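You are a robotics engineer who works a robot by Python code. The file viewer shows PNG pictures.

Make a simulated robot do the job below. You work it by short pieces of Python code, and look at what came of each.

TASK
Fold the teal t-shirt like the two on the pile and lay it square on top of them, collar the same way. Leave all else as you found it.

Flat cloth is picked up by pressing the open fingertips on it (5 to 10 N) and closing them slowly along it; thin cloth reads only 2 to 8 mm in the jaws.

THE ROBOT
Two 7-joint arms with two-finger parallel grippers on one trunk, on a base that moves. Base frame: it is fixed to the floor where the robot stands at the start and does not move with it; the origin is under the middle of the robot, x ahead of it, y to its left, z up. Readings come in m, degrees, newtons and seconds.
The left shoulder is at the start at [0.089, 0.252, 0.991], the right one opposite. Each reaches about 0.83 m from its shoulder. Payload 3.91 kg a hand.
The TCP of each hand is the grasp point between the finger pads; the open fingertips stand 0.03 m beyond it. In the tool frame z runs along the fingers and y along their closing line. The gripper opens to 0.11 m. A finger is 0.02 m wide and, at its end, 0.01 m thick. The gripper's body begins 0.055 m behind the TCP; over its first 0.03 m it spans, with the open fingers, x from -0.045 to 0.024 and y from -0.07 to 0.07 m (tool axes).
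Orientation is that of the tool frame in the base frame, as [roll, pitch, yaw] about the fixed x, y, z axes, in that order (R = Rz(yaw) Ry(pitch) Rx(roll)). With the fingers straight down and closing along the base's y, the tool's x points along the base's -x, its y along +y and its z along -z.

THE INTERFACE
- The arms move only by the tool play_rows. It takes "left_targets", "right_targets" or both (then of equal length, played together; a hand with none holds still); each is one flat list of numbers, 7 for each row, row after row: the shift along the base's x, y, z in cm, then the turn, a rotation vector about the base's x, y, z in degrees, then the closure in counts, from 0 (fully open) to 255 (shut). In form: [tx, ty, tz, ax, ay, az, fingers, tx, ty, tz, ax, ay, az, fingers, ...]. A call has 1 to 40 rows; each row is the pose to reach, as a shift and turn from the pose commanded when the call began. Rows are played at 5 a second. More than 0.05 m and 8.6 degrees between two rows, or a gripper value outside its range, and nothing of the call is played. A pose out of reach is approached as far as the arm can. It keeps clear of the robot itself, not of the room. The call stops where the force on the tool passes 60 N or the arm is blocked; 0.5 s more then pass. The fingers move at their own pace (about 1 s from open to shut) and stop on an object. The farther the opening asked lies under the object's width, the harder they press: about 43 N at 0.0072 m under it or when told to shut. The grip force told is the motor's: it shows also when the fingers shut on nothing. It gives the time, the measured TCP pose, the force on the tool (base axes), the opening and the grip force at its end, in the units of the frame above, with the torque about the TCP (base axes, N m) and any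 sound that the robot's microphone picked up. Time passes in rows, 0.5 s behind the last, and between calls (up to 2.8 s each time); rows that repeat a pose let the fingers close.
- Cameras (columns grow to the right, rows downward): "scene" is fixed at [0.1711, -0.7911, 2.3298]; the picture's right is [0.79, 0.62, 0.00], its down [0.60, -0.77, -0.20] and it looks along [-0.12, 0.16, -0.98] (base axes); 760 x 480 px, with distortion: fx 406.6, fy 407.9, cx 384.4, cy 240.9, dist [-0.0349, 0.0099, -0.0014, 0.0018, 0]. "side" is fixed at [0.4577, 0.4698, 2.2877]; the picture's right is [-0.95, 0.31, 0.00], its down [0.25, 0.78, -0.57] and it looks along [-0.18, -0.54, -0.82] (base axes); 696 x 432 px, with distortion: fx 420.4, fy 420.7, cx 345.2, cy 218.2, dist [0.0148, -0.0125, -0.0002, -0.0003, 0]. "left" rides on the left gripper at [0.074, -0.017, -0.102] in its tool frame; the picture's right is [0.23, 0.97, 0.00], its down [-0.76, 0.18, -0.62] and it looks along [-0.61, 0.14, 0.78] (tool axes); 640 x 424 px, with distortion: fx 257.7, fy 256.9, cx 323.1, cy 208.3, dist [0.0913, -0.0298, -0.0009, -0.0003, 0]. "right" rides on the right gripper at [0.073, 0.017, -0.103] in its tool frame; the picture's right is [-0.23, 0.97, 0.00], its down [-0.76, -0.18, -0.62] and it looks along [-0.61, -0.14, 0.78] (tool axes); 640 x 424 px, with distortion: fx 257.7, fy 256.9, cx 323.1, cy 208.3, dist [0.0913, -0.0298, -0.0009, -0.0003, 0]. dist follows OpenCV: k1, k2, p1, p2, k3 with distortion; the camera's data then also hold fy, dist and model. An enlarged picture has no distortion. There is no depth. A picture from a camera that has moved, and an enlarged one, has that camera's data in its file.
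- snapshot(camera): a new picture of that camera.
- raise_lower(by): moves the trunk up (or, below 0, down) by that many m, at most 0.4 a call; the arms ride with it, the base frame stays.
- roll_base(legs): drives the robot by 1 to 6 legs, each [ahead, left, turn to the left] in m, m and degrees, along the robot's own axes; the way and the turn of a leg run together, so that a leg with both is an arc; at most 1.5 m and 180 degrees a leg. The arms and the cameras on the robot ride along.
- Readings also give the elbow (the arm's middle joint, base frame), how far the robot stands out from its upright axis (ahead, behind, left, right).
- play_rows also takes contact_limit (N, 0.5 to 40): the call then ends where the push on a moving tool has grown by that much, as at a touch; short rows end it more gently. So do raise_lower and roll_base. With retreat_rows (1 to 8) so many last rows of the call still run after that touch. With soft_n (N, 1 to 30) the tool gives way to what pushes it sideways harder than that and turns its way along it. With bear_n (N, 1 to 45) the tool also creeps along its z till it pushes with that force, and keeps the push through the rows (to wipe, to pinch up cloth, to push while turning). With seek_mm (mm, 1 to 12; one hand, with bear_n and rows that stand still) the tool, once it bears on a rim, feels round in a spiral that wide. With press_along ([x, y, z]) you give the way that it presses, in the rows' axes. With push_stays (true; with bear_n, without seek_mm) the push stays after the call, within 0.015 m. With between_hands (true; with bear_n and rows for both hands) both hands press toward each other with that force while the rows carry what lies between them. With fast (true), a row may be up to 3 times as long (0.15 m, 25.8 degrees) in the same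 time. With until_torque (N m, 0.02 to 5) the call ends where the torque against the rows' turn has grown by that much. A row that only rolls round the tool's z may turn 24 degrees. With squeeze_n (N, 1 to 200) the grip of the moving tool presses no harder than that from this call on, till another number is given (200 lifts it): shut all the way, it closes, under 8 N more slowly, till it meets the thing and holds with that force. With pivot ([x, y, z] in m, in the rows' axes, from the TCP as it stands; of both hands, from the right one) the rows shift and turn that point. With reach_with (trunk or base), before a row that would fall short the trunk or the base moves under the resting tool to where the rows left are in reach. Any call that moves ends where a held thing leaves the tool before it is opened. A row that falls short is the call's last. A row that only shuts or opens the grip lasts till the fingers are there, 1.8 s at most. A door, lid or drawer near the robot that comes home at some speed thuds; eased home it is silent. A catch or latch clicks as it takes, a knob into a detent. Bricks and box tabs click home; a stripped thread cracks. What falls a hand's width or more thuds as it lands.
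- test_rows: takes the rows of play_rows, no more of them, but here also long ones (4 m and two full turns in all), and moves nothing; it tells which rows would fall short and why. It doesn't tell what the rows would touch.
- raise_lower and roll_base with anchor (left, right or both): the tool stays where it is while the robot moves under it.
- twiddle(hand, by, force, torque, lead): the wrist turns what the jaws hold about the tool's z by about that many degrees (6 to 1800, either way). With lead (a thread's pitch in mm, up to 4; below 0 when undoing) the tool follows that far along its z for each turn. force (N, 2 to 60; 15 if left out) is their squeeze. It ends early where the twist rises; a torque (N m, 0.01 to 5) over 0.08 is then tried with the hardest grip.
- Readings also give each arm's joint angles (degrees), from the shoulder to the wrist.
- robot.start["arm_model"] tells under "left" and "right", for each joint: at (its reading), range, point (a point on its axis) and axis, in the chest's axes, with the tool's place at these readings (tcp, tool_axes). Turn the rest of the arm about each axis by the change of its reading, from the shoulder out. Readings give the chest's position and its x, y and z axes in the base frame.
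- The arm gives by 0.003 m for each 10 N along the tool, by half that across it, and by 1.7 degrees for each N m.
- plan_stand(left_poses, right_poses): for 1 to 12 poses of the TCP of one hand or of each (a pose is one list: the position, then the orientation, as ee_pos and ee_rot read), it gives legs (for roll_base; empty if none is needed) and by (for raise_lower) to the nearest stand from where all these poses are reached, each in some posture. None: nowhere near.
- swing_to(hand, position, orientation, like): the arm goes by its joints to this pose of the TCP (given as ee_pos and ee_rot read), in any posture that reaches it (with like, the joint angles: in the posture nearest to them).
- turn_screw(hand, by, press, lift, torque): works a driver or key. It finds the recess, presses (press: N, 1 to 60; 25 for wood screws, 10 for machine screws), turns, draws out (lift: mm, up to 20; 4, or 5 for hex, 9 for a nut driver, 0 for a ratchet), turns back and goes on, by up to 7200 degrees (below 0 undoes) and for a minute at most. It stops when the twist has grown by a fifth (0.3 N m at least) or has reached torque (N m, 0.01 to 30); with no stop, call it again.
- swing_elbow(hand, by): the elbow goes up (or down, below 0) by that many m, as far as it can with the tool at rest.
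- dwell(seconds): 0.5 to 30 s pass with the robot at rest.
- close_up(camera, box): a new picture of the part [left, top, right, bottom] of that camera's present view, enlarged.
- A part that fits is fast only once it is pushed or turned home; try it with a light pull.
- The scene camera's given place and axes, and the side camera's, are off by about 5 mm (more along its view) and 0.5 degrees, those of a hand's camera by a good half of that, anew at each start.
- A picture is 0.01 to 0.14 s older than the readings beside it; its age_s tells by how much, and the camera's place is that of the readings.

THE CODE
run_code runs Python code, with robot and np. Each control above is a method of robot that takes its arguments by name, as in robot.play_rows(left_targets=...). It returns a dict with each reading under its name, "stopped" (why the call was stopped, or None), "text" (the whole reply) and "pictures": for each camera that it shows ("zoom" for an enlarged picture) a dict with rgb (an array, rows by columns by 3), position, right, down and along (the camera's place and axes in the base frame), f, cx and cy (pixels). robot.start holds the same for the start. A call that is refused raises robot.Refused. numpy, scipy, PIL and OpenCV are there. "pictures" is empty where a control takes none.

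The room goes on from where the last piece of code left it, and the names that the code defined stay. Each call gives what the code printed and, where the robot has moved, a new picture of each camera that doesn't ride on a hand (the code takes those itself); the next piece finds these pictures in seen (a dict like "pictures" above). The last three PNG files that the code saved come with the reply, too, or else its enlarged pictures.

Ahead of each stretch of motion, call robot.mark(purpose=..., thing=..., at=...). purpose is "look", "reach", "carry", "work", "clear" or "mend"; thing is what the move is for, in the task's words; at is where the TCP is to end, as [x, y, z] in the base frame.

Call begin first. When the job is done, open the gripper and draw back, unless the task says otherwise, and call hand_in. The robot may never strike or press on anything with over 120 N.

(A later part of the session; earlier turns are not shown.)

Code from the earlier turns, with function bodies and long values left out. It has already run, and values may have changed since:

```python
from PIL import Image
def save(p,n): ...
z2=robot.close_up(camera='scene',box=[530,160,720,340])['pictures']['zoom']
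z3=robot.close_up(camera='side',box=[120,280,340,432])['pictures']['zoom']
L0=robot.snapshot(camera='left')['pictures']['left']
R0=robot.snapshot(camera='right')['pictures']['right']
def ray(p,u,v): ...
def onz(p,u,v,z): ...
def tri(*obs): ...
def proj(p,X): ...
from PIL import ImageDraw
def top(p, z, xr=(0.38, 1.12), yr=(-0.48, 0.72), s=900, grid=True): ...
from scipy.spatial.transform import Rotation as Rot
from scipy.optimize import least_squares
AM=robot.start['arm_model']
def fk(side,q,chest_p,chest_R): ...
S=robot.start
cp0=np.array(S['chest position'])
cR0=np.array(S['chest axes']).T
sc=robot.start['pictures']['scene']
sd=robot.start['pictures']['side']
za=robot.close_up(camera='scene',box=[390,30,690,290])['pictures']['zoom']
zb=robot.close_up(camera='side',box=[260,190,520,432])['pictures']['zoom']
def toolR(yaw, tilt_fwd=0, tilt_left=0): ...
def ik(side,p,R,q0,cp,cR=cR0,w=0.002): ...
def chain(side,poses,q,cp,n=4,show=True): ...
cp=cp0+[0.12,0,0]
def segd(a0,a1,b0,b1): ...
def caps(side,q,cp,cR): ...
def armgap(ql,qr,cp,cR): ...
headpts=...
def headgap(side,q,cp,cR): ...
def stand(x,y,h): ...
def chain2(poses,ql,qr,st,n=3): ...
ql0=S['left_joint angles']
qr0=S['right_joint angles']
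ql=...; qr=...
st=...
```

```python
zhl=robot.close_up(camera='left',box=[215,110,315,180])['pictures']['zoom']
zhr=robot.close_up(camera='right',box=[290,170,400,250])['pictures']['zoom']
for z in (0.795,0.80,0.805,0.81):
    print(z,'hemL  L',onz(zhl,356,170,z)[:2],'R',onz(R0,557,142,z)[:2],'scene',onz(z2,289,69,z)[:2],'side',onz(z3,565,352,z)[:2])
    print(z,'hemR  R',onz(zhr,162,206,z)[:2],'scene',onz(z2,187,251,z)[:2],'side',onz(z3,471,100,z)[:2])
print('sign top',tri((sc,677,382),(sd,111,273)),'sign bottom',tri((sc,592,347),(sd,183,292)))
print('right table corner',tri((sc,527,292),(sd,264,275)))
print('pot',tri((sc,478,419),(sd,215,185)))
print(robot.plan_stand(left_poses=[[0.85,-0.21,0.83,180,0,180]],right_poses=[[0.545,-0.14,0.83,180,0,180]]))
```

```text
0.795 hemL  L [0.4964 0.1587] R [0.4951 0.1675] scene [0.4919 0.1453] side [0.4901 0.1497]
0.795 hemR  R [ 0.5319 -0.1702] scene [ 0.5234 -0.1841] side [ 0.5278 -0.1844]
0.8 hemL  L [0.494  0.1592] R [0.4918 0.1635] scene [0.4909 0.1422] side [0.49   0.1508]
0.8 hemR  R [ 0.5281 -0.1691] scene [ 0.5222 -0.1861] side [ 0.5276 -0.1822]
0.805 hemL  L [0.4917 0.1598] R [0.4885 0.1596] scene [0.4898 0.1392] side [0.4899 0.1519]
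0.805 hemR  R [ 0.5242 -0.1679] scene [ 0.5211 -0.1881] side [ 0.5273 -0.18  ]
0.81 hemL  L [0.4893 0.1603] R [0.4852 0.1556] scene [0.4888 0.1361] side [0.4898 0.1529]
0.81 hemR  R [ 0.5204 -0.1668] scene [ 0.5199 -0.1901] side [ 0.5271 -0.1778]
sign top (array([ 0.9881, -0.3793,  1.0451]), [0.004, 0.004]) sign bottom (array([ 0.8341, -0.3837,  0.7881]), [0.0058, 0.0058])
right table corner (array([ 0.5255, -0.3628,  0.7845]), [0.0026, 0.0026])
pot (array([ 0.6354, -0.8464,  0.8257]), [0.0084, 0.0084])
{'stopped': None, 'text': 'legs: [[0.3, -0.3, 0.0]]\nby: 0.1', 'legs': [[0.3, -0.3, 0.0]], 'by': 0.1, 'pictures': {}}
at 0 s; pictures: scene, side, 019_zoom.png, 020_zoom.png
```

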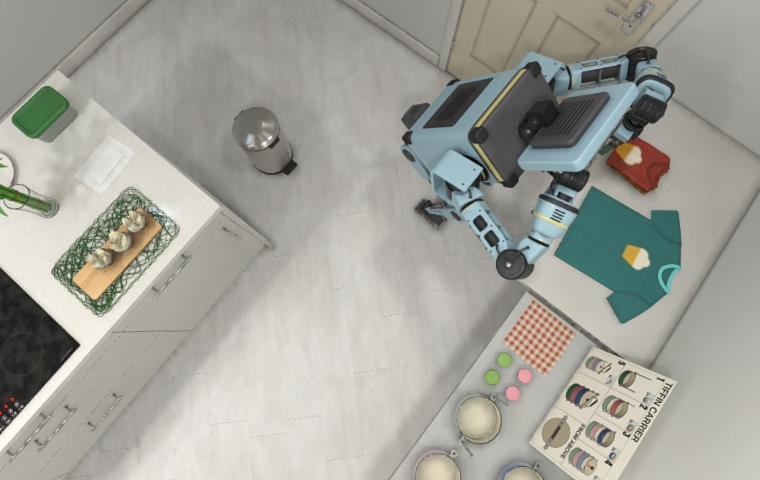

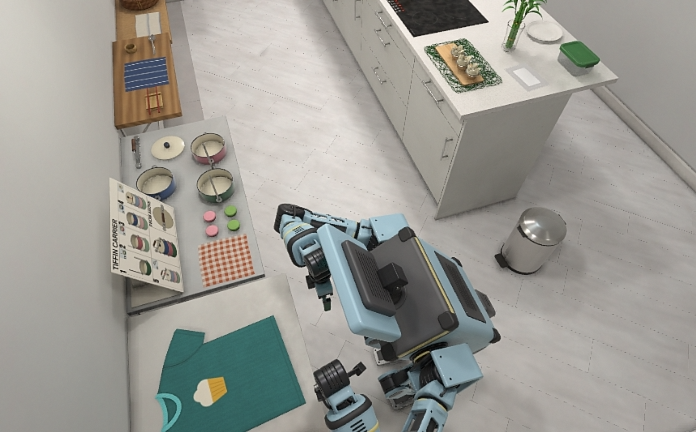

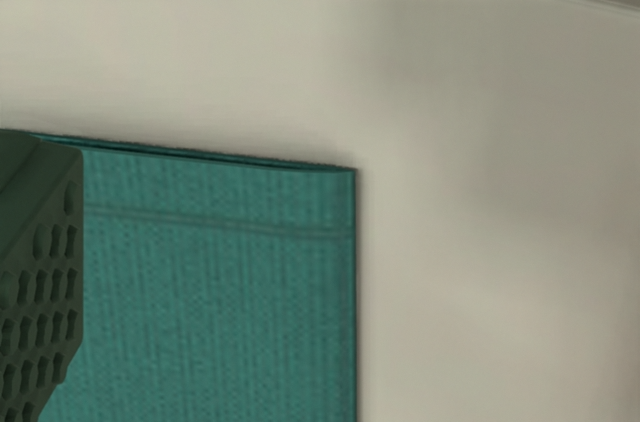

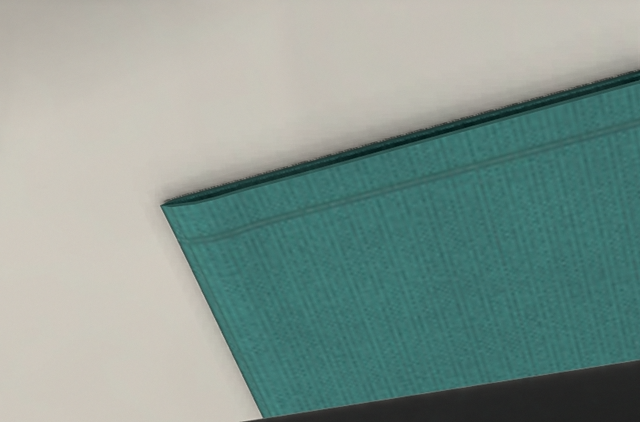

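```python
def lay(ang,O):
    c=np.array([np.cos(np.radians(ang)),np.sin(np.radians(ang))]);s=np.array([c[1],-c[0]])
    return lambda u,v,z:tuple(np.round(np.r_[np.array(O)+(v-0.22)*c+u*s,z],3).tolist())
for ang,O in ((115,(0.665,-0.07)),):
  F=lay(ang,O);st=stand(0.24,-0.10,0)
  pl=ang-15; pr=ang-90
  print('flip')
  ql,qr=chain2([
   (((0.78,-0.03,0.97),-5,5,0),((0.57,-0.18,0.95),-45,0,0)),
   (((0.859,-0.186,0.832),-10,10,0),((0.56,-0.152,0.832),-84,0,0)),
   (((0.84,-0.08,1.02),15,25,0),((0.60,-0.2,0.97),-55,15,0)),
   (((0.82,0.08,1.22),60,45,0),((0.76,-0.22,1.15),-10,40,0)),
   ((F(0.27,0.345,1.29),pl,55,-15),(F(0.23,0.05,1.22),pr,50,15)),
   ((F(0.12,0.345,1.2),pl,40,-10),(F(0.12,0.05,1.13),pr,35,10)),
   ((F(-0.08,0.345,0.96),pl,15,0),(F(-0.08,0.05,0.90),pr,10,0)),
   ((F(0.03,0.345,0.84),pl,0,0),(F(-0.02,0.05,0.84),pr,0,0)),
   ((F(0.225,0.345,0.832),pl,10,0),(F(0.155,0.035,0.832),pr,10,0)),
   ((F(0.087,0.345,0.95),pl,25,0),(F(0.087,0.05,0.9),pr,25,0)),
   ((F(-0.03,0.345,0.84),pl,40,0),(F(0.02,0.05,0.84),pr,40,0)),
   ],ql0,qr0,st)
  print('half fold')
  for st in (stand(0.24,-0.10,0),stand(0.2,-0.03,0)):
    a,b=chain2([
     ((F(0.06,0.2,0.9),pl+15,5,0),(F(-0.06,0.02,0.9),pr,0,0)),
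     ((F(0.062,0.03,0.835),pr,10,0),(F(-0.062,0.03,0.835),pr,15,0)),
     ((F(0.062,0.22,0.98),pr,10,0),(F(-0.062,0.22,0.98),pr,15,0)),
     ((F(0.062,0.40,0.85),pr,10,0),(F(-0.062,0.40,0.85),pr,15,0)),
     ((F(0.062,0.24,0.85),pr,5,0),(F(-0.062,0.24,0.85),pr,15,0)),
     ],ql,qr,st)
    print()
```

```text
flip
 l(0.78, -0.03, 0.97) q[148, 20, -91, 88, 105, -95, 63] e0.000/0 hd0.12 | r(0.57, -0.18, 0.95) q[147, 29, -80, 129, -63, 94, -32] e0.000/0 hd0.05 | gap 0.105 6 5
 l(0.859, -0.186, 0.832) q[132, -10, -95, 50, 89, -84, 51] e0.000/0 hd0.11 | r(0.56, -0.152, 0.832) q[137, 22, -93, 134, -82, 84, 15] e0.000/0 hd0.11 | gap 0.096 0 6
 l(0.84, -0.08, 1.02) q[148, 12, -86, 79, 86, -93, 83] e0.000/0 hd0.10 | r(0.6, -0.2, 0.97) q[150, 33, -78, 133, -73, 97, -23] e0.000/0 hd0.03 | gap 0.075 6 5
 l(0.82, 0.08, 1.22) q[158, 30, -69, 84, 77, -103, 111] e0.000/0 hd0.06 | r(0.76, -0.22, 1.15) q[158, 30, -74, 101, -95, 103, -100] e0.000/0 hd0.02 | gap 0.139 6 5
 l(0.857, 0.157, 1.29) q[151, 33, -49, 72, 69, -96, 136] e0.000/0 hd0.14 | r(0.945, -0.127, 1.22) q[154, 3, -68, 46, -110, 79, -161] e0.000/0 hd0.06 | gap 0.197 7 5
 l(0.721, 0.094, 1.2) q[158, 41, -63, 103, 93, -104, 165] e0.000/0 hd0.02 | r(0.846, -0.173, 1.13) q[150, 21, -72, 82, -98, 94, -144] e0.000/0 hd0.09 | gap 0.184 7 5
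 l(0.54, 0.009, 0.96) q[170, 42, -99, 135, 124, -76, 172] e0.037/20 hd0.03 | r(0.664, -0.258, 0.9) q[142, 44, -88, 129, -83, 92, -120] e0.000/0 hd0.13 | gap 0.168 6 4
 l(0.639, 0.056, 0.84) q[170, 32, -132, 127, 116, -58, 172] e0.004/3 hd0.13 | r(0.719, -0.233, 0.84) q[136, 36, -95, 111, -82, 88, -130] e0.000/0 hd0.16 | gap 0.123 6 5
 l(0.816, 0.138, 0.832) q[134, 45, -96, 100, 87, -83, 155] e0.000/0 hd0.17 | r(0.884, -0.172, 0.832) q[133, 16, -96, 72, -91, 82, -148] e0.000/0 hd0.14 | gap 0.141 6 5
 l(0.691, 0.08, 0.95) q[114, 41, -49, 130, 78, -115, 172] e0.012/5 hd0.11 | r(0.816, -0.187, 0.9) q[139, 27, -93, 103, -102, 85, -129] e0.000/0 hd0.15 | gap 0.149 6 4
 l(0.585, 0.031, 0.84) q[88, 32, -54, 144, 44, -115, 172] e0.073/13 hd0.15 | r(0.755, -0.216, 0.84) q[135, 36, -100, 128, -128, 85, -108] e0.000/0 hd0.16 | gap 0.111 6 5
half fold
 l(0.728, -0.063, 0.9) q[113, 13, -57, 94, 76, -115, 172] e0.040/16 hd0.16 | r(0.695, -0.277, 0.9) q[142, 44, -91, 117, -75, 94, -132] e0.000/0 hd0.16 | gap 0.087 6 5
 l(0.801, -0.216, 0.835) q[132, -10, -94, 63, 88, -86, 98] e0.000/0 hd0.10 | r(0.689, -0.268, 0.835) q[135, 46, -95, 130, -99, 86, -121] e0.000/0 hd0.17 | gap -0.017 6 4
 l(0.721, -0.044, 0.98) q[149, 22, -86, 103, 104, -96, 106] e0.000/0 hd0.11 | r(0.609, -0.096, 0.98) q[152, 13, -80, 117, -75, 96, -99] e0.000/0 hd0.03 | gap -0.017 6 4
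 l(0.645, 0.119, 0.85) q[137, 57, -92, 137, 89, -89, 105] e0.000/0 hd0.15 | r(0.533, 0.067, 0.85) q[142, -20, -91, 103, -89, 89, -82] e0.000/0 hd0.06 | gap -0.017 6 4
 l(0.713, -0.026, 0.85) q[137, 26, -94, 111, 94, -87, 109] e0.000/0 hd0.15 | r(0.6, -0.078, 0.85) q[141, 8, -93, 124, -92, 87, -89] e0.000/0 hd0.10 | gap -0.006 6 4

 l(0.728, -0.063, 0.9) q[116, -3, -57, 73, 67, -115, 172] e0.030/10 hd0.14 | r(0.695, -0.277, 0.9) q[141, 52, -92, 109, -78, 96, -147] e0.000/0 hd0.17 | gap 0.076 6 5
 l(0.801, -0.216, 0.835) q[130, -23, -90, 39, 84, -83, 87] e0.016/4 hd0.10 | r(0.689, -0.268, 0.835) q[133, 57, -93, 124, -99, 84, -137] e0.000/0 hd0.17 | gap -0.016 6 4
 l(0.721, -0.044, 0.98) q[148, 9, -88, 85, 102, -95, 102] e0.000/0 hd0.09 | r(0.609, -0.096, 0.98) q[150, 27, -82, 120, -77, 96, -110] e0.000/0 hd0.05 | gap -0.017 6 4
 l(0.645, 0.119, 0.85) q[137, 41, -94, 126, 89, -87, 110] e0.000/0 hd0.16 | r(0.533, 0.067, 0.85) q[142, -6, -92, 114, -91, 88, -85] e0.000/0 hd0.08 | gap -0.017 6 4
 l(0.713, -0.026, 0.85) q[137, 13, -95, 94, 95, -86, 105] e0.000/0 hd0.13 | r(0.6, -0.078, 0.85) q[140, 23, -95, 128, -94, 87, -100] e0.000/0 hd0.12 | gap -0.006 6 4
at 0 s; pictures: none, as the robot has not moved
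```

```python
from scipy.interpolate import PchipInterpolator, CubicSpline
from scipy.spatial.transform import RotationSpline
last=dict(robot.start)
def upd(r):
    for k,v in r.items():
        if k not in('pictures',): last[k]=v
    return r
def pose(side):
    return np.array(last[side+'_ee_pos'],float),Rot.from_euler('xyz',last[side+'_ee_rot'],degrees=True).as_matrix()
def cnt(w): return float(np.clip(255*(1-w/0.11),0,255))
grip={'left':0.,'right':0.}
def mkrows(side,wps,ts):
    # wps: (pos,(yaw,fwd,left) or matrix,closure); ts: row numbers of the waypoints
    p0,R0_=pose(side)
    P=np.array([p0]+[w[0] for w in wps],float)
    Rs=[R0_]+[toolR(*w[1]) if len(np.shape(w[1]))==1 else w[1] for w in wps]
    G=[grip[side]]+[w[2] for w in wps]
    T=np.r_[0,ts].astype(float);t=np.arange(1,ts[-1]+1)
    rv=np.array([Rot.from_matrix(R@R0_.T).as_rotvec() for R in Rs])
    for i in range(1,len(rv)):
        n=np.linalg.norm(rv[i])
        if n>1e-6:
            alt=rv[i]*(1-2*np.pi/n)
            if np.linalg.norm(alt-rv[i-1])<np.linalg.norm(rv[i]-rv[i-1]): rv[i]=alt
    def sp(Y):
        Y=np.asarray(Y,float);Te=np.r_[-1,T,T[-1]+1];Ye=np.concatenate([Y[:1],Y,Y[-1:]])
        return PchipInterpolator(Te,Ye)(t)
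    p=sp(P);r=sp(rv);g=np.interp(t,T,G)
    return np.c_[(p-p0)*100,np.degrees(r),g]
def lim(rows):
    a=np.vstack([np.zeros(7),rows]);d=np.linalg.norm(np.diff(a[:,:3],axis=0),axis=1).max()
    R=Rot.from_rotvec(np.radians(a[:,3:6]));return round(d,2),round(float(np.degrees((R[1:]*R[:-1].inv()).magnitude()).max()),2)
def brief(r):
    print('stopped:',r['stopped'],'t',r.get('time'))
    for s in('left','right'):
        if s+'_ee_pos' in r: print(s,r[s+'_ee_pos'],r[s+'_ee_rot'],'F',r[s+'_contact_force'],'w',r[s+'_gripper_width'],'g',r[s+'_grasp_force'],'q',r[s+'_joint angles'])
    for l in r['text'].split('\n'):
        if not l.startswith(('left_','right_','time','stands out','chest axes')): print('  ',l)
def go(L=None,R=None,ts=None,test=False,**kw):
    a={}
    if L: rl=mkrows('left',L,ts);a['left_targets']=rl.ravel().round(3).tolist();print('L step',lim(rl))
    if R: rr=mkrows('right',R,ts);a['right_targets']=rr.ravel().round(3).tolist();print('R step',lim(rr))
    if test:
        print(robot.test_rows(**a)['text']);return
    r=upd(robot.play_rows(**a,**kw))
    if L: grip['left']=L[-1][2]
    if R: grip['right']=R[-1][2]
    brief(r);return r
robot.mark(purpose='reach',thing='teal t-shirt',at=[0.56,-0.152,0.83])
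r=upd(robot.roll_base(legs=[[0.25,-0.105,0.2]]));brief(r)
L1=robot.snapshot(camera='left')['pictures']['left'];R1=robot.snapshot(camera='right')['pictures']['right']
save(L1,'a.png');save(R1,'b.png')
```

```text
stopped: None t 2.3
left [0.66, 0.109, 1.036] [-180.0, -0.1, -179.5] F [0.8, -0.2, -0.1] w 0.1099 g 0.1 q [144.9, 46.1, -68.0, 114.5, 119.0, -115.2, 77.7]
right [0.6021, -0.217, 1.0246] [180.0, 0.0, -179.5] F [0.0, -0.1, -0.5] w 0.11 g 0.0 q [138.1, 27.6, -57.6, 121.1, -58.9, 115.2, -76.4]
   trunk travel left (down, up): [-0.25, 0.264]
   robot x, y, heading: [0.2546, -0.1045, 0.6]
   chest position: [0.3281, -0.1047, 1.0027]
at 2 s; pictures: scene, side, a.png, b.png
```

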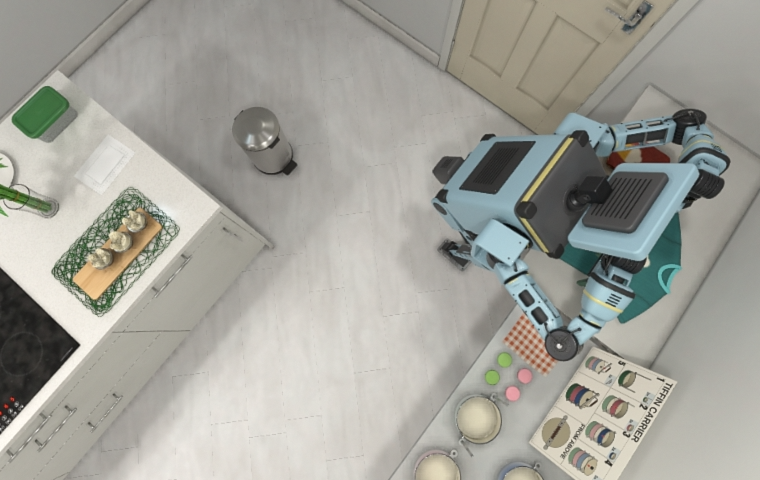

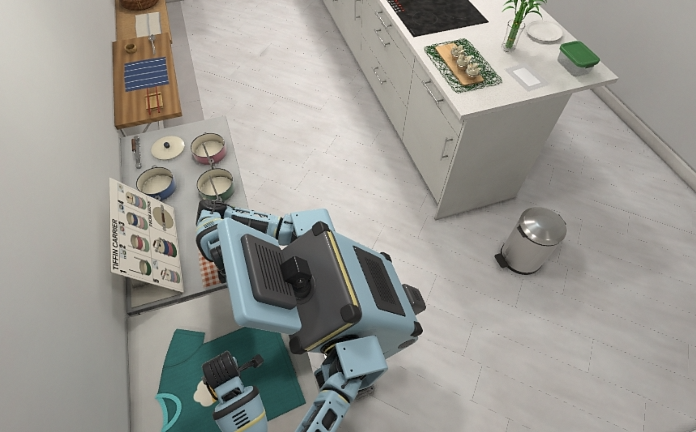

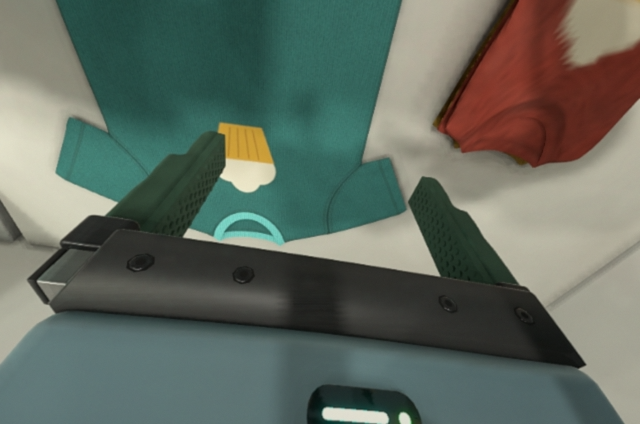

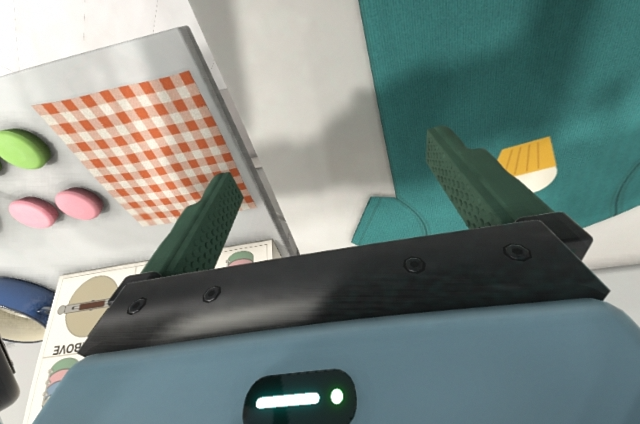

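```python
zp=robot.close_up(camera='left',box=[420,0,640,180])['pictures']['zoom']
save(zp,'a.png')
print('cuff inner',tri((L1,69,117),(R1,371,196)),'outer',tri((L1,55,172),(R1,351,243)),'pit',tri((L1,107,130),(R1,396,197)))
print('cup',tri((L1,262,128),(R1,550,137)))
for z in(0.803,):
    print(onz(L1,69,117,z),onz(R1,371,196,z),onz(L1,55,172,z),onz(R1,351,243,z))
    print('left cuff',onz(L1,388,156,z),onz(L1,406,210,z),'pit',onz(L1,361,164,z),'neck',onz(L1,215,238,z),onz(L1,284,243,z))
def topm(ps,z,**k): 
    ims=[top(p,z,**k) for p in ps];W=sum(i.width for i in ims);o=Image.new('RGB',(W,ims[0].height));x=0
    for i in ims:o.paste(i,(x,0));x+=i.width
    return o
top(L1,0.803,(0.5,1.0),(-0.3,0.5),1200).save('b.png')
w0=cnt(0.045)
go(L=[((0.77,-0.04,0.97),(-55,0,0),w0/2),((0.8425,-0.198,0.885),(-115,0,0),w0)],R=[((0.58,-0.19,0.96),(-42,0,0),w0/2),((0.56,-0.152,0.885),(-84,0,0),w0)],ts=[8,17],test=True)
```

```text
cuff inner (array([ 0.7739, -0.1799,  0.8072]), [0.0022, 0.0022]) outer (array([ 0.8665, -0.2251,  0.8076]), [0.0003, 0.0003]) pit (array([ 0.7827, -0.1429,  0.8065]), [0.0006, 0.0006])
cup (array([0.73  , 0.045 , 0.8072]), [0.0005, 0.0005])
[ 0.7788 -0.1848  0.803 ] [ 0.7743 -0.1794  0.803 ] [ 0.8708 -0.2298  0.803 ] [ 0.871  -0.2254  0.803 ]
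left cuff [0.731  0.2215 0.803 ] [0.8163 0.2887 0.803 ] pit [0.7518 0.1885 0.803 ] neck [ 0.9574 -0.0184  0.803 ] [0.9422 0.1034 0.803 ]
L step (np.float64(3.25), 9.21)
R step (np.float64(1.27), 7.04)
left hand would fall short: row 17 (row 17: the arm would meet the robot's body; short by 0.005 m and 1.0 degrees; the last pose is in reach with the trunk moved by 0.05 m; with reach_with the robot looks for a place from which the rows are in reach)
at 2 s; pictures: scene, side, a.png, b.png
```

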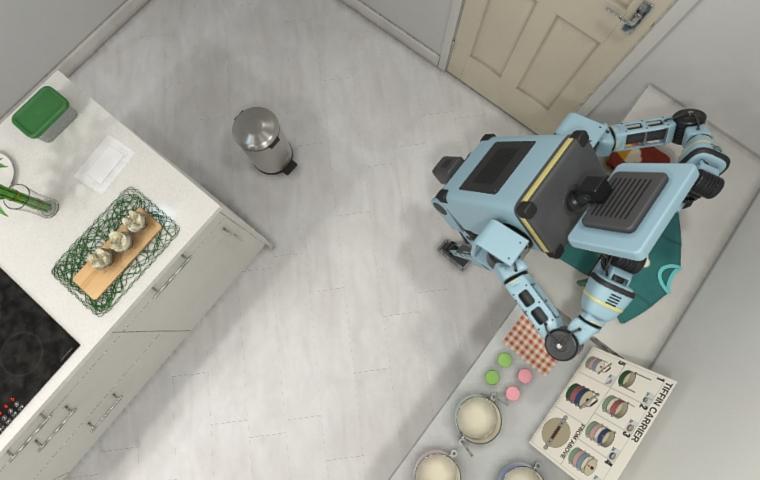

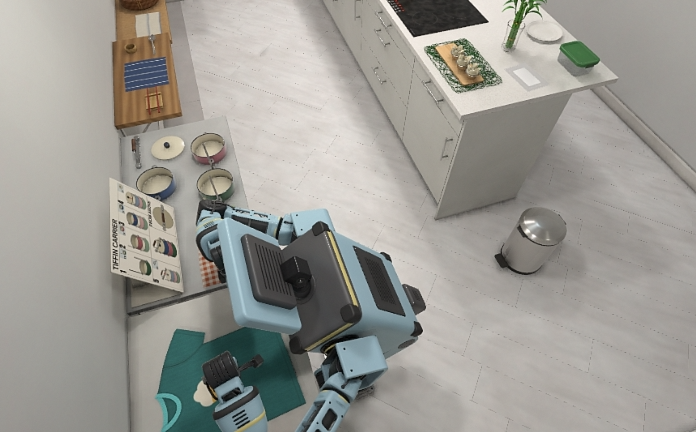

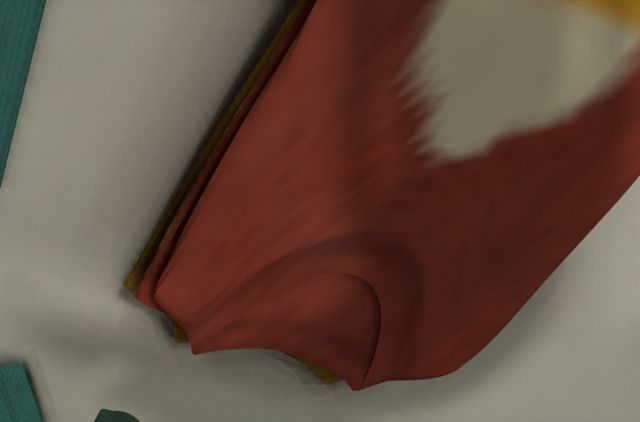

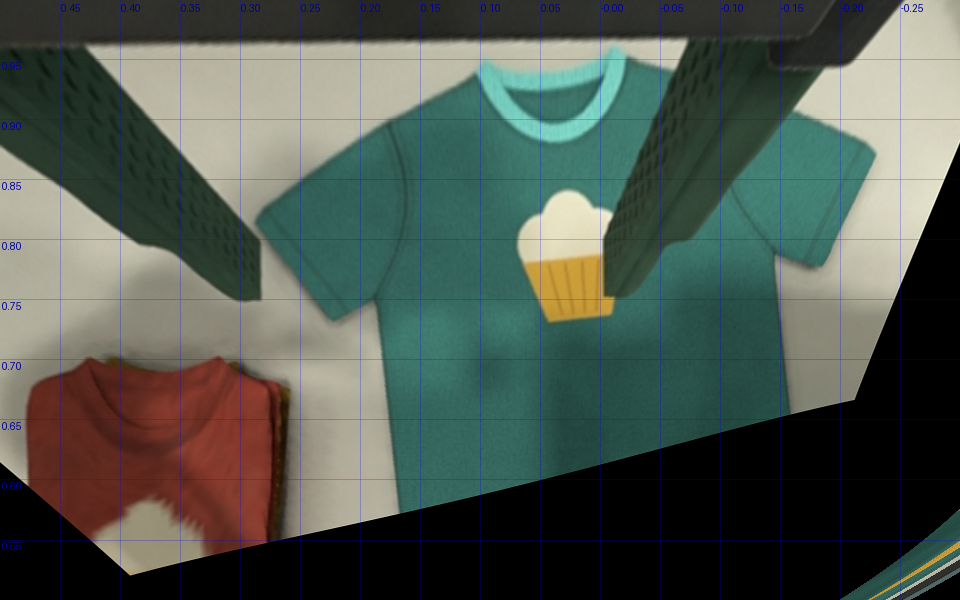

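```python
def leanR(yaw,a):
    # lean about the closing axis; a>0: fingers point away from the camera side
    return toolR(yaw)@Rot.from_euler('y',-a,degrees=True).as_matrix()
print(leanR(0,20)[:,2],leanR(-90,20)[:,2])
for yaw,a in((-115,0),(-105,10),(-100,15),(-90,15),(-90,22)):
    R=leanR(yaw,a);tip=np.array([0.846,-0.193,0.805]);p=tip-0.03*R[:,2]
    print(yaw,a,p)
    go(L=[((0.77,-0.04,0.97),(-55,0,-a/2),w0/2),(p+[0,0,0.05],R,w0),(p,R,w0)],R=[((0.58,-0.19,0.96),(-42,0,0),w0/2),((0.56,-0.152,0.885),(-84,0,0),w0),((0.56,-0.152,0.835),(-84,0,0),w0)],ts=[8,17,20],test=True)
```

```text
[ 0.342   0.     -0.9397] [ 0.     -0.342  -0.9397]
-115 0 [ 0.846 -0.193  0.835]
L step (np.float64(3.25), 9.21)
R step (np.float64(2.15), 7.04)
left hand would fall short: row 17 (row 17: the arm would meet the robot's body; short by 0.013 m and 1.0 degrees; another posture of the arm reaches the last pose; with reach_with the robot looks for a place from which the rows are in reach)
-105 10 [ 0.8473 -0.188   0.8345]
L step (np.float64(3.25), 9.21)
R step (np.float64(2.15), 7.04)
every row is in reach
-100 15 [ 0.8473 -0.1854  0.834 ]
L step (np.float64(3.25), 9.27)
R step (np.float64(2.15), 7.04)
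every row is in reach
-90 15 [ 0.846  -0.1852  0.834 ]
L step (np.float64(3.25), 9.41)
R step (np.float64(2.15), 7.04)
every row is in reach
-90 22 [ 0.846  -0.1818  0.8328]
L step (np.float64(3.25), 9.5)
R step (np.float64(2.15), 7.04)
every row is in reach
at 2 s; pictures: scene, side
```

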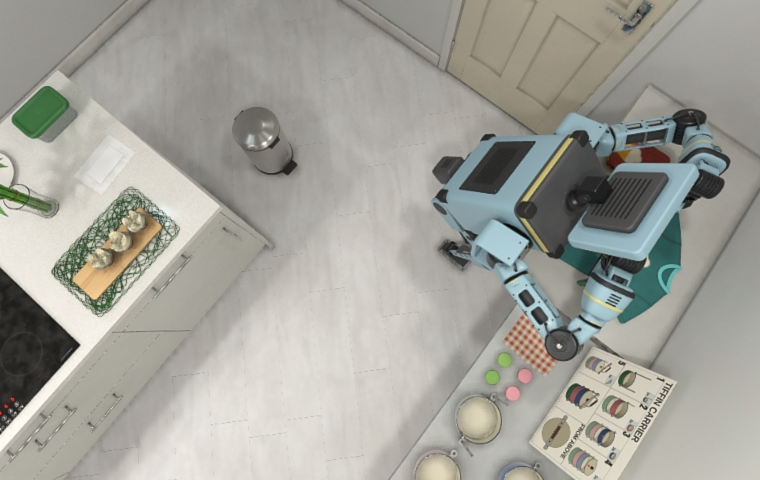

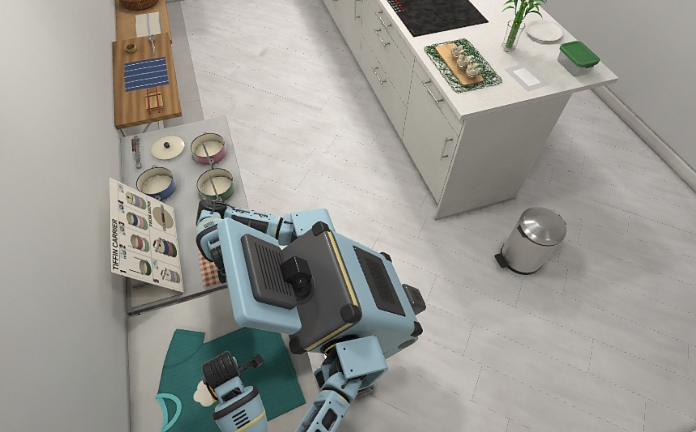

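```python
RL=leanR(-105,10);pL=np.array([0.846,-0.193,0.807])-0.03*RL[:,2]
RR=toolR(-84);pR=np.array([0.559,-0.1506,0.837])
robot.mark(purpose='reach',thing='teal t-shirt',at=pL.tolist())
r=go(L=[((0.77,-0.04,0.97),(-52,0,-5),w0/2),(pL+[0,0,0.02],RL,w0)],R=[((0.58,-0.19,0.95),(-42,0,0),w0/2),(pR+[0,0,0.02],RR,w0)],ts=[9,18])
def hands(a='a.png',b='b.png'):
    global Lp,Rp
    Lp=robot.snapshot(camera='left')['pictures']['left'];Rp=robot.snapshot(camera='right')['pictures']['right']
    save(Lp,a);save(Rp,b)
hands()
```

```text
L step (np.float64(2.98), 7.8)
R step (np.float64(1.53), 6.24)
stopped: None t 6.3
left [0.8483, -0.188, 0.8552] [179.9, 10.1, 75.0] F [-0.9, 0.2, -0.4] w 0.0451 g 0.1 q [127.9, -5.6, -81.9, 53.1, 93.8, -90.3, -46.4]
right [0.5588, -0.15, 0.8568] [-179.8, 0.2, 96.2] F [-0.7, 0.0, -0.8] w 0.0449 g 0.1 q [146.4, 19.8, -94.7, 134.7, -74.5, 78.6, 16.9]
   left joints allow a turn about the tool's z of: [120.0, -220.0]
   right joints allow a turn about the tool's z of: [160.0, -190.0]
   trunk travel left (down, up): [-0.25, 0.264]
   robot x, y, heading: [0.255, -0.1046, 0.6]
   chest position: [0.3281, -0.1047, 1.0026]
at 6 s; pictures: scene, side, a.png, b.png
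```

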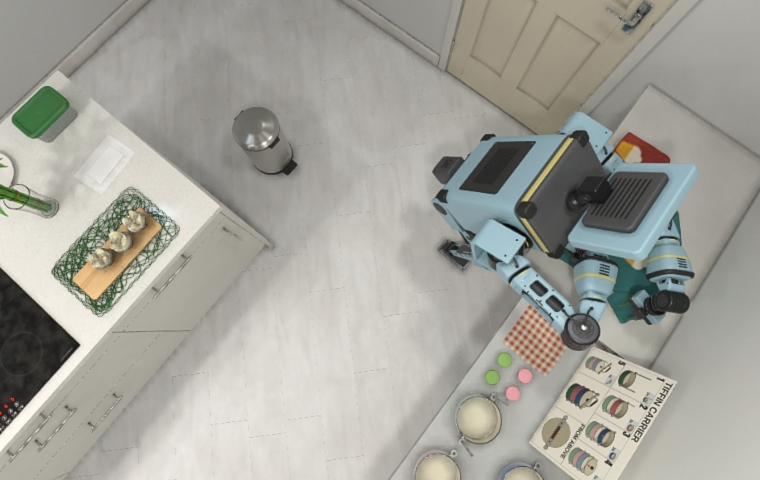

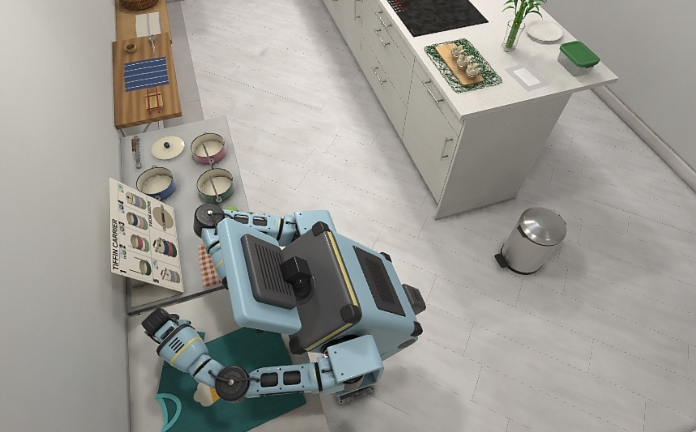

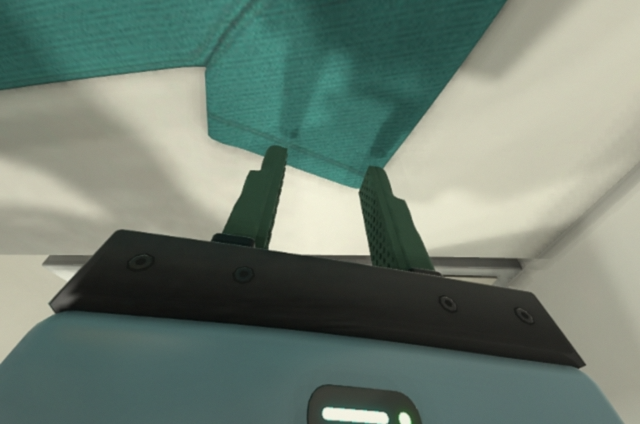

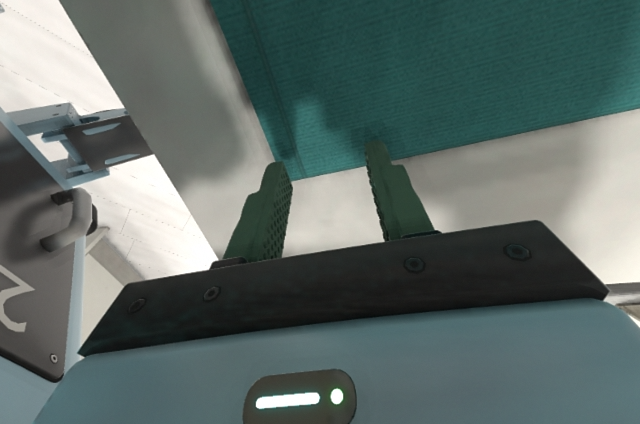

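```python
def foot(pic,p,R,w,name):
    im=Image.fromarray(pic['rgb']).resize((1280,848));d=ImageDraw.Draw(im)
    for s in(-1,1):
        Q=[p+0.03*R[:,2]+R[:,0]*a+R[:,1]*s*(w/2+b) for a,b in((-.01,0),(.01,0),(.01,.01),(-.01,.01),(-.01,0))]
        d.line([tuple(x) for x in proj(pic,np.array(Q))*2],fill=(255,0,0),width=2)
    im.crop((300,100,1000,560)).save(name)
foot(Lp,pL,RL,0.045,'a.png');foot(Rp,pR,RR,0.045,'b.png')
```

```text
at 6 s; pictures: a.png, b.png
```

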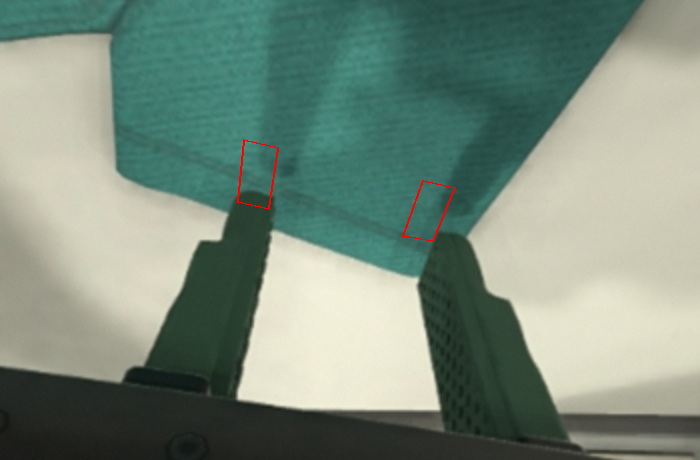

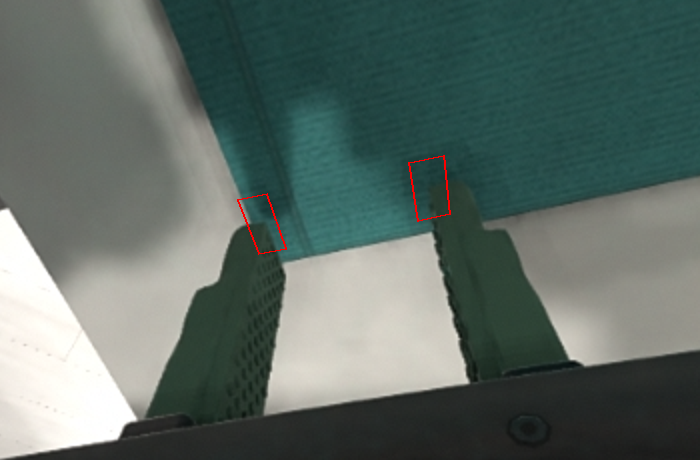

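```python
pR=pR+[0.002,0,0]
r=go(L=[(pL+[0,0,0.001],RL,w0),(pL+[0,0,0.001],RL,w0)],R=[(pR+[0,0,0.001],RR,w0),(pR+[0,0,0.001],RR,w0)],ts=[3,7],bear_n=7,press_along=[0,0,-1])
hands()
```

```text
L step (np.float64(0.85), 0.07)
R step (np.float64(0.91), 0.17)
stopped: None t 7.8
left [0.848, -0.1874, 0.8337] [-180.0, 9.8, 75.0] F [0.4, -0.4, 7.1] w 0.0451 g 0.1 q [125.7, -5.5, -82.5, 53.7, 92.2, -89.0, -46.3]
right [0.5602, -0.1502, 0.8319] [179.9, -0.3, 95.6] F [-0.8, 0.3, 6.9] w 0.0449 g 0.2 q [143.7, 19.7, -97.6, 135.5, -79.6, 77.0, 18.4]
   left joints allow a turn about the tool's z of: [120.0, -220.0]
   right joints allow a turn about the tool's z of: [160.0, -190.0]
   trunk travel left (down, up): [-0.25, 0.264]
   robot x, y, heading: [0.255, -0.1047, 0.6]
   chest position: [0.3273, -0.1048, 1.0035]
at 8 s; pictures: scene, side, a.png, b.png
```

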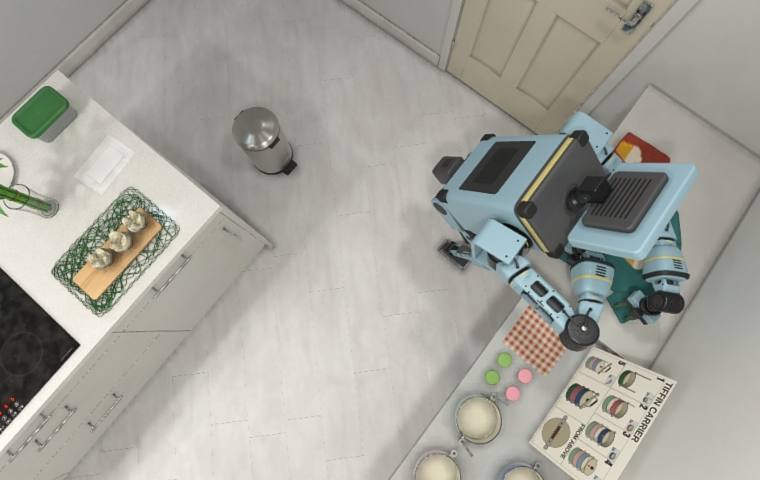

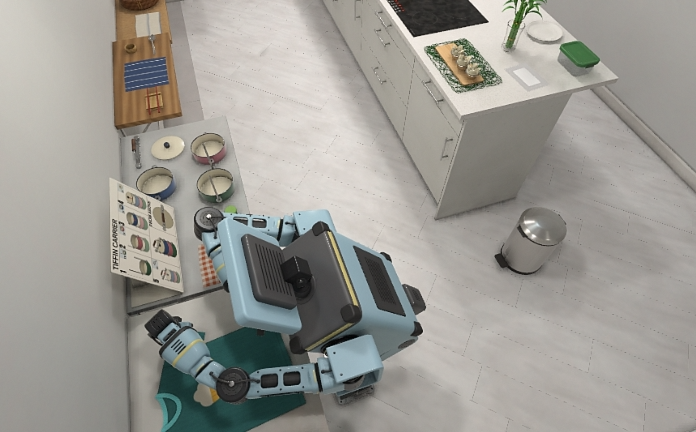

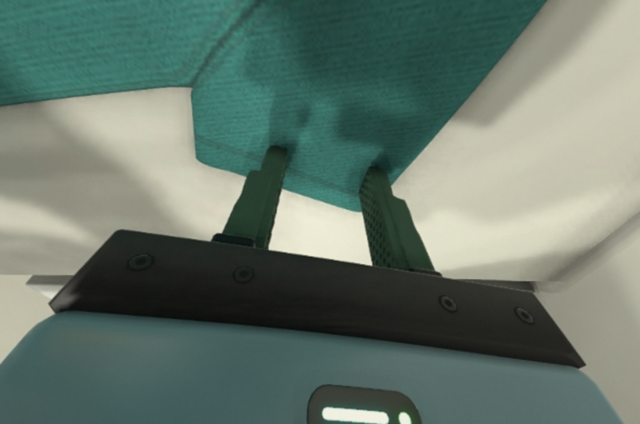

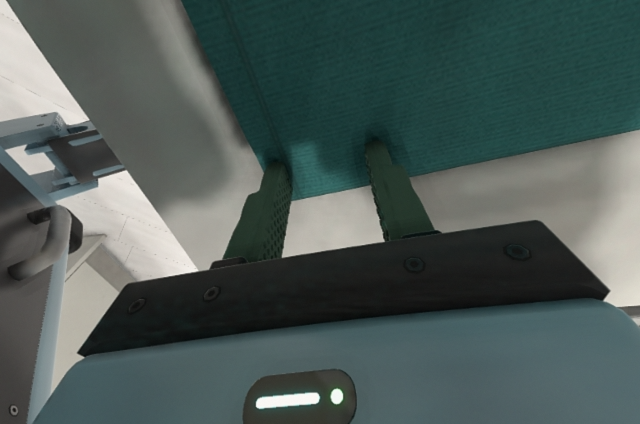

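```python
pl,Rl=pose('left');pr,Rr=pose('right')
dl=np.array([-0.012,0.003,0]);dr=np.array([0.02,0.002,0])
r=go(L=[(pl+dl,Rl,255),(pl+dl,Rl,255)],R=[(pr+dr,Rr,255),(pr+dr,Rr,255)],ts=[10,12],bear_n=7,press_along=[0,0,-1])
hands()
```

```text
L step (np.float64(0.18), 0.0)
R step (np.float64(0.3), 0.0)
stopped: None t 15.6
left [0.8369, -0.1845, 0.8343] [179.9, 10.1, 74.7] F [0.1, 0.9, 8.8] w 0.0034 g 43.1 q [125.1, -3.1, -82.0, 59.2, 91.7, -89.0, -43.5]
right [0.5804, -0.1485, 0.8317] [179.9, -0.3, 95.8] F [-0.1, 0.8, 7.3] w 0.0047 g 10.2 q [142.8, 20.5, -97.8, 132.2, -79.7, 78.1, 14.1]
   left joints allow a turn about the tool's z of: [120.0, -210.0]
   right joints allow a turn about the tool's z of: [160.0, -180.0]
   trunk travel left (down, up): [-0.25, 0.264]
   robot x, y, heading: [0.255, -0.1047, 0.6]
   chest position: [0.3273, -0.1048, 1.0036]
at 16 s; pictures: scene, side, a.png, b.png
```

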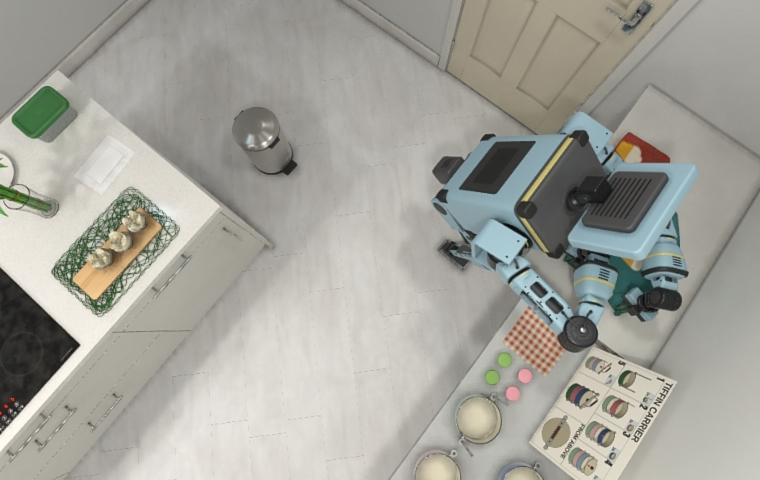

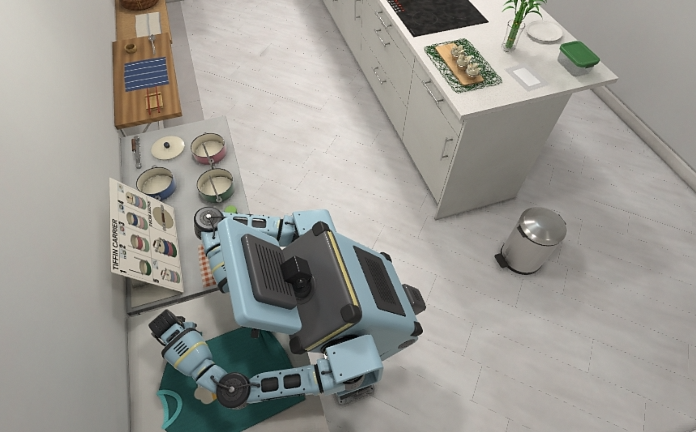

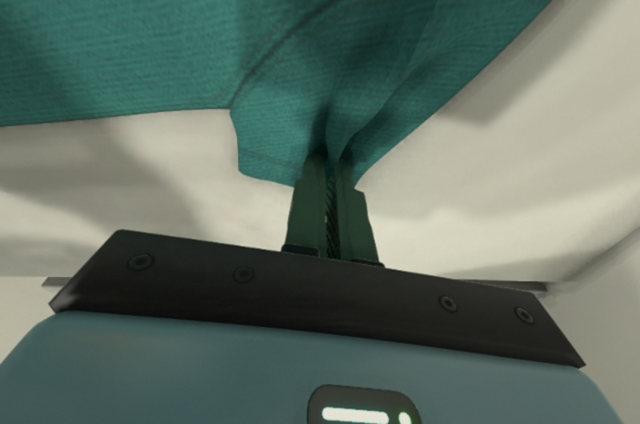

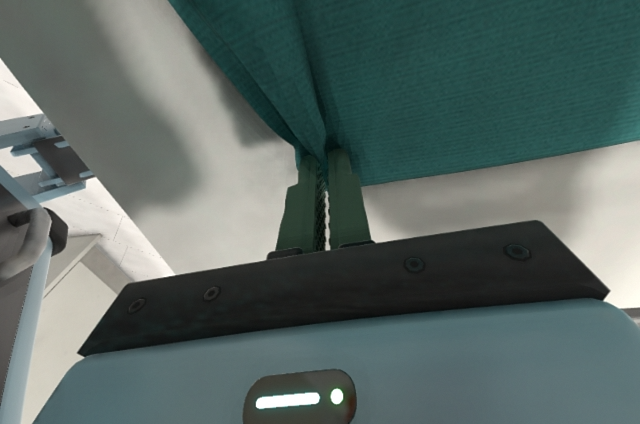

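```python
pl,Rl0=pose('left');pr,Rr0=pose('right')
tl=pl+0.03*Rl0[:,2];tr=pr+0.03*Rr0[:,2]
th0=5.7
def cs(th):
    c=np.array([np.cos(np.radians(th)),np.sin(np.radians(th)),0]);return c,np.array([c[1],-c[0],0])
c0,s0=cs(th0);dv=(tl-tr)@c0;du=(tl-tr)@s0;M0=(tl+tr)/2;print(dv,du,M0)
def pair(M,th,phi,lean,g=255,dv_=None):
    c,s=cs(th);d=(dv_ or dv)/2*c+du/2*(np.cos(np.radians(phi))*s+np.sin(np.radians(phi))*np.array([0,0,1]))
    out=[]
    for R0_,sg,l0 in((Rl0,1,0.8),(Rr0,-1,1)):
        R=Rot.from_euler('z',th-th0,degrees=True).as_matrix()@Rot.from_rotvec(-c0*np.radians(lean*l0)).as_matrix()@R0_
        out.append((np.array(M)+sg*d-0.03*R[:,2],R,g))
    return out
def go2(prs,ts,**k): return go(L=[p[0] for p in prs],R=[p[1] for p in prs],ts=ts,**k)
path=[pair((0.715,-0.15,0.88),10,25,5),pair((0.755,-0.09,1.01),32,70,20),pair((0.83,-0.03,1.15),68,90,38),pair((0.905,0.007,1.262),100,90,52)]
for p in path: print(p[0][0],p[0][1][:,2],p[1][0],p[1][1][:,2])
O=np.array([0.675,-0.07,0]);c1,s1=cs(115)
def FM(u,z,v=0.183): return O+(v-0.22)*c1+u*s1+[0,0,z]
down=[pair(FM(0.14,1.16),112,90,45),pair(FM(-0.01,1.01),115,90,28),pair(FM(-0.085,0.91),115,90,12),pair(FM(0.01,0.815),115,0,0)]
for p in down: print(p[0][0],p[1][0])
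go2(path+down,[3,7,13,20,25,30,34,39],test=True)
```

```text
0.24976766766907693 0.06638501104927401 [ 0.708  -0.169   0.8032]
[ 0.8438 -0.1507  0.9231] [-0.0199 -0.2397 -0.9706] [ 0.5863 -0.1396  0.8959] [ 0.0159 -0.0804 -0.9966]
[ 0.8617 -0.0216  1.0682] [ 0.1756 -0.3965 -0.9011] [ 0.6377 -0.138   1.0071] [ 0.1801 -0.285  -0.9415]
[0.8597 0.0947 1.2062] [ 0.5704 -0.2965 -0.766 ] [ 0.7662 -0.139   1.1405] [ 0.5676 -0.2275 -0.7912]
[0.8601 0.1277 1.314 ] [ 0.7754  0.0746 -0.6271] [ 0.9035 -0.1201  1.2474] [ 0.7725  0.138  -0.6198]
[0.7503 0.0651 1.2142] [ 0.8448 -0.1681  1.1481]
[0.6137 0.0004 1.0686] [ 0.7217 -0.2269  1.0034]
[ 0.5512 -0.0287  0.9715] [ 0.6609 -0.2553  0.9062]
[0.6718 0.0275 0.8445] [ 0.7226 -0.2265  0.845 ]
L step (np.float64(5.38), 7.35)
R step (np.float64(4.37), 7.78)
left hand would fall short: row 25, 26, 27, 28, 29, 30, 31, 32, 33, 34, 35, 36, 37, 38, 39 (row 25: the arm would meet the robot's body; short by 0.018 m and 1.0 degrees; another posture of the arm reaches the last pose; with reach_with the robot looks for a place from which the rows are in reach)
at 16 s; pictures: scene, side
```

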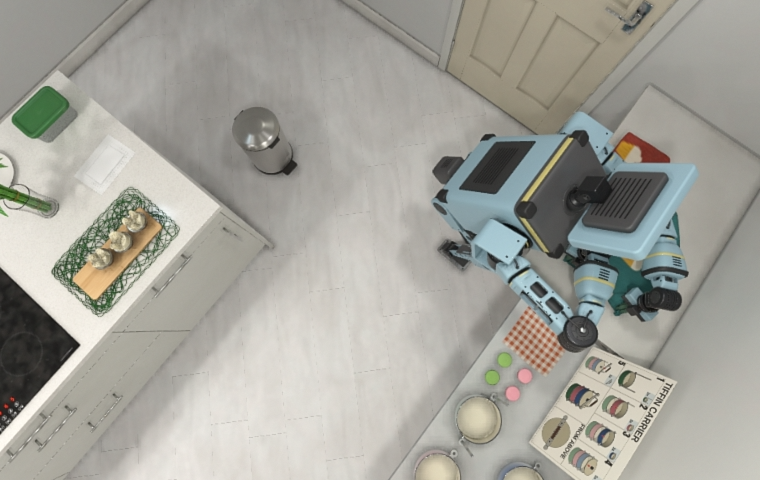

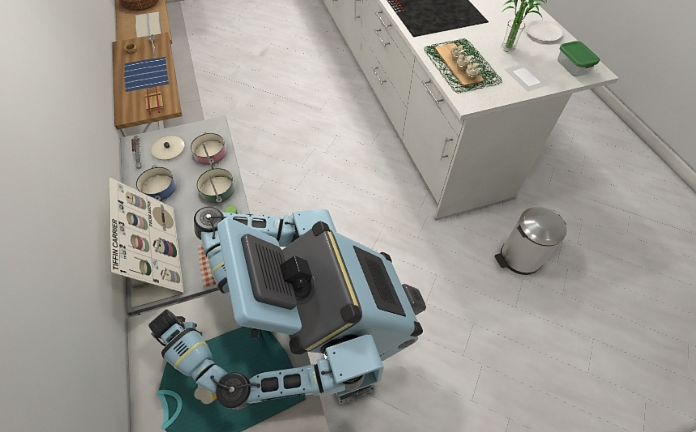

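```python
def pair(M,th,phi,lean,sl=0,sr=0,g=255,dv_=None,ll=None):
    c,s=cs(th);d=(dv_ or dv)/2*c+du/2*(np.cos(np.radians(phi))*s+np.sin(np.radians(phi))*np.array([0,0,1]))
    out=[]
    for R0_,sg,l0,sd_ in((Rl0,1,lean*0.8 if ll is None else ll,sl),(Rr0,-1,lean,sr)):
        R=Rot.from_euler('z',th-th0,degrees=True).as_matrix()@Rot.from_rotvec(-c0*np.radians(l0)).as_matrix()@Rot.from_rotvec(-s0*np.radians(sd_)*sg).as_matrix()@R0_
        out.append((np.array(M)+sg*d-0.03*R[:,2],R,g))
    return out
for sl,ll,sr in((35,10,10),(45,5,15),(50,0,20)):
    path=[pair((0.715,-0.15,0.88),10,25,5),pair((0.755,-0.09,1.01),32,70,20),pair((0.83,-0.03,1.15),68,90,38,sl*.3),pair((0.905,0.007,1.262),100,90,52,sl*.7,sr*.5)]
    down=[pair(FM(0.14,1.16),112,90,40,sl,sr,ll=ll+15),pair(FM(-0.01,1.01),115,90,20,sl,sr,ll=ll),pair(FM(-0.085,0.91),115,90,5,sl*.8,sr*.6,ll=ll-10),pair(FM(0.01,0.815),115,0,0,5,0)]
    print(sl,ll,[ (p[0][1][:,2].round(2)) for p in down])
    go2(path+down,[3,7,13,20,25,30,34,39],test=True)
```

```text
35 10 [array([ 0.67, -0.39, -0.63]), array([ 0.53, -0.43, -0.73]), array([ 0.37, -0.4 , -0.84]), array([ 0.21, -0.06, -0.98])]
L step (np.float64(5.38), 7.35)
R step (np.float64(4.34), 7.78)
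left hand would fall short: row 31, 32, 33, 34, 35, 36, 37, 38, 39 (row 31: the arm would meet the robot's body; short by 0.021 m and 2.0 degrees; another posture of the arm reaches the last pose; with reach_with the robot looks for a place from which the rows are in reach)
45 5 [array([ 0.63, -0.54, -0.56]), array([ 0.51, -0.58, -0.64]), array([ 0.35, -0.53, -0.77]), array([ 0.21, -0.06, -0.98])]
L step (np.float64(5.38), 8.62)
R step (np.float64(4.34), 7.78)
left hand would fall short: row 31, 32, 33, 34, 35, 36, 37, 38, 39 (row 31: joint 4 at its end (1 is at the shoulder); short by 0.035 m and 3.0 degrees; another posture of the arm reaches the last pose; with reach_with the robot looks for a place from which the rows are in reach)
50 0 [array([ 0.59, -0.62, -0.52]), array([ 0.48, -0.65, -0.59]), array([ 0.32, -0.6 , -0.73]), array([ 0.21, -0.06, -0.98])]
L step (np.float64(5.38), 10.13)
R step (np.float64(4.35), 7.78)
left hand would fall short: row 30, 31, 32, 33, 34, 35, 36, 37, 38 (row 30: joint 4 at its end (1 is at the shoulder); short by 0.006 m and 0.0 degrees; another posture of the arm reaches the last pose; with reach_with the robot looks for a place from which the rows are in reach)
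at 16 s; pictures: scene, side
```

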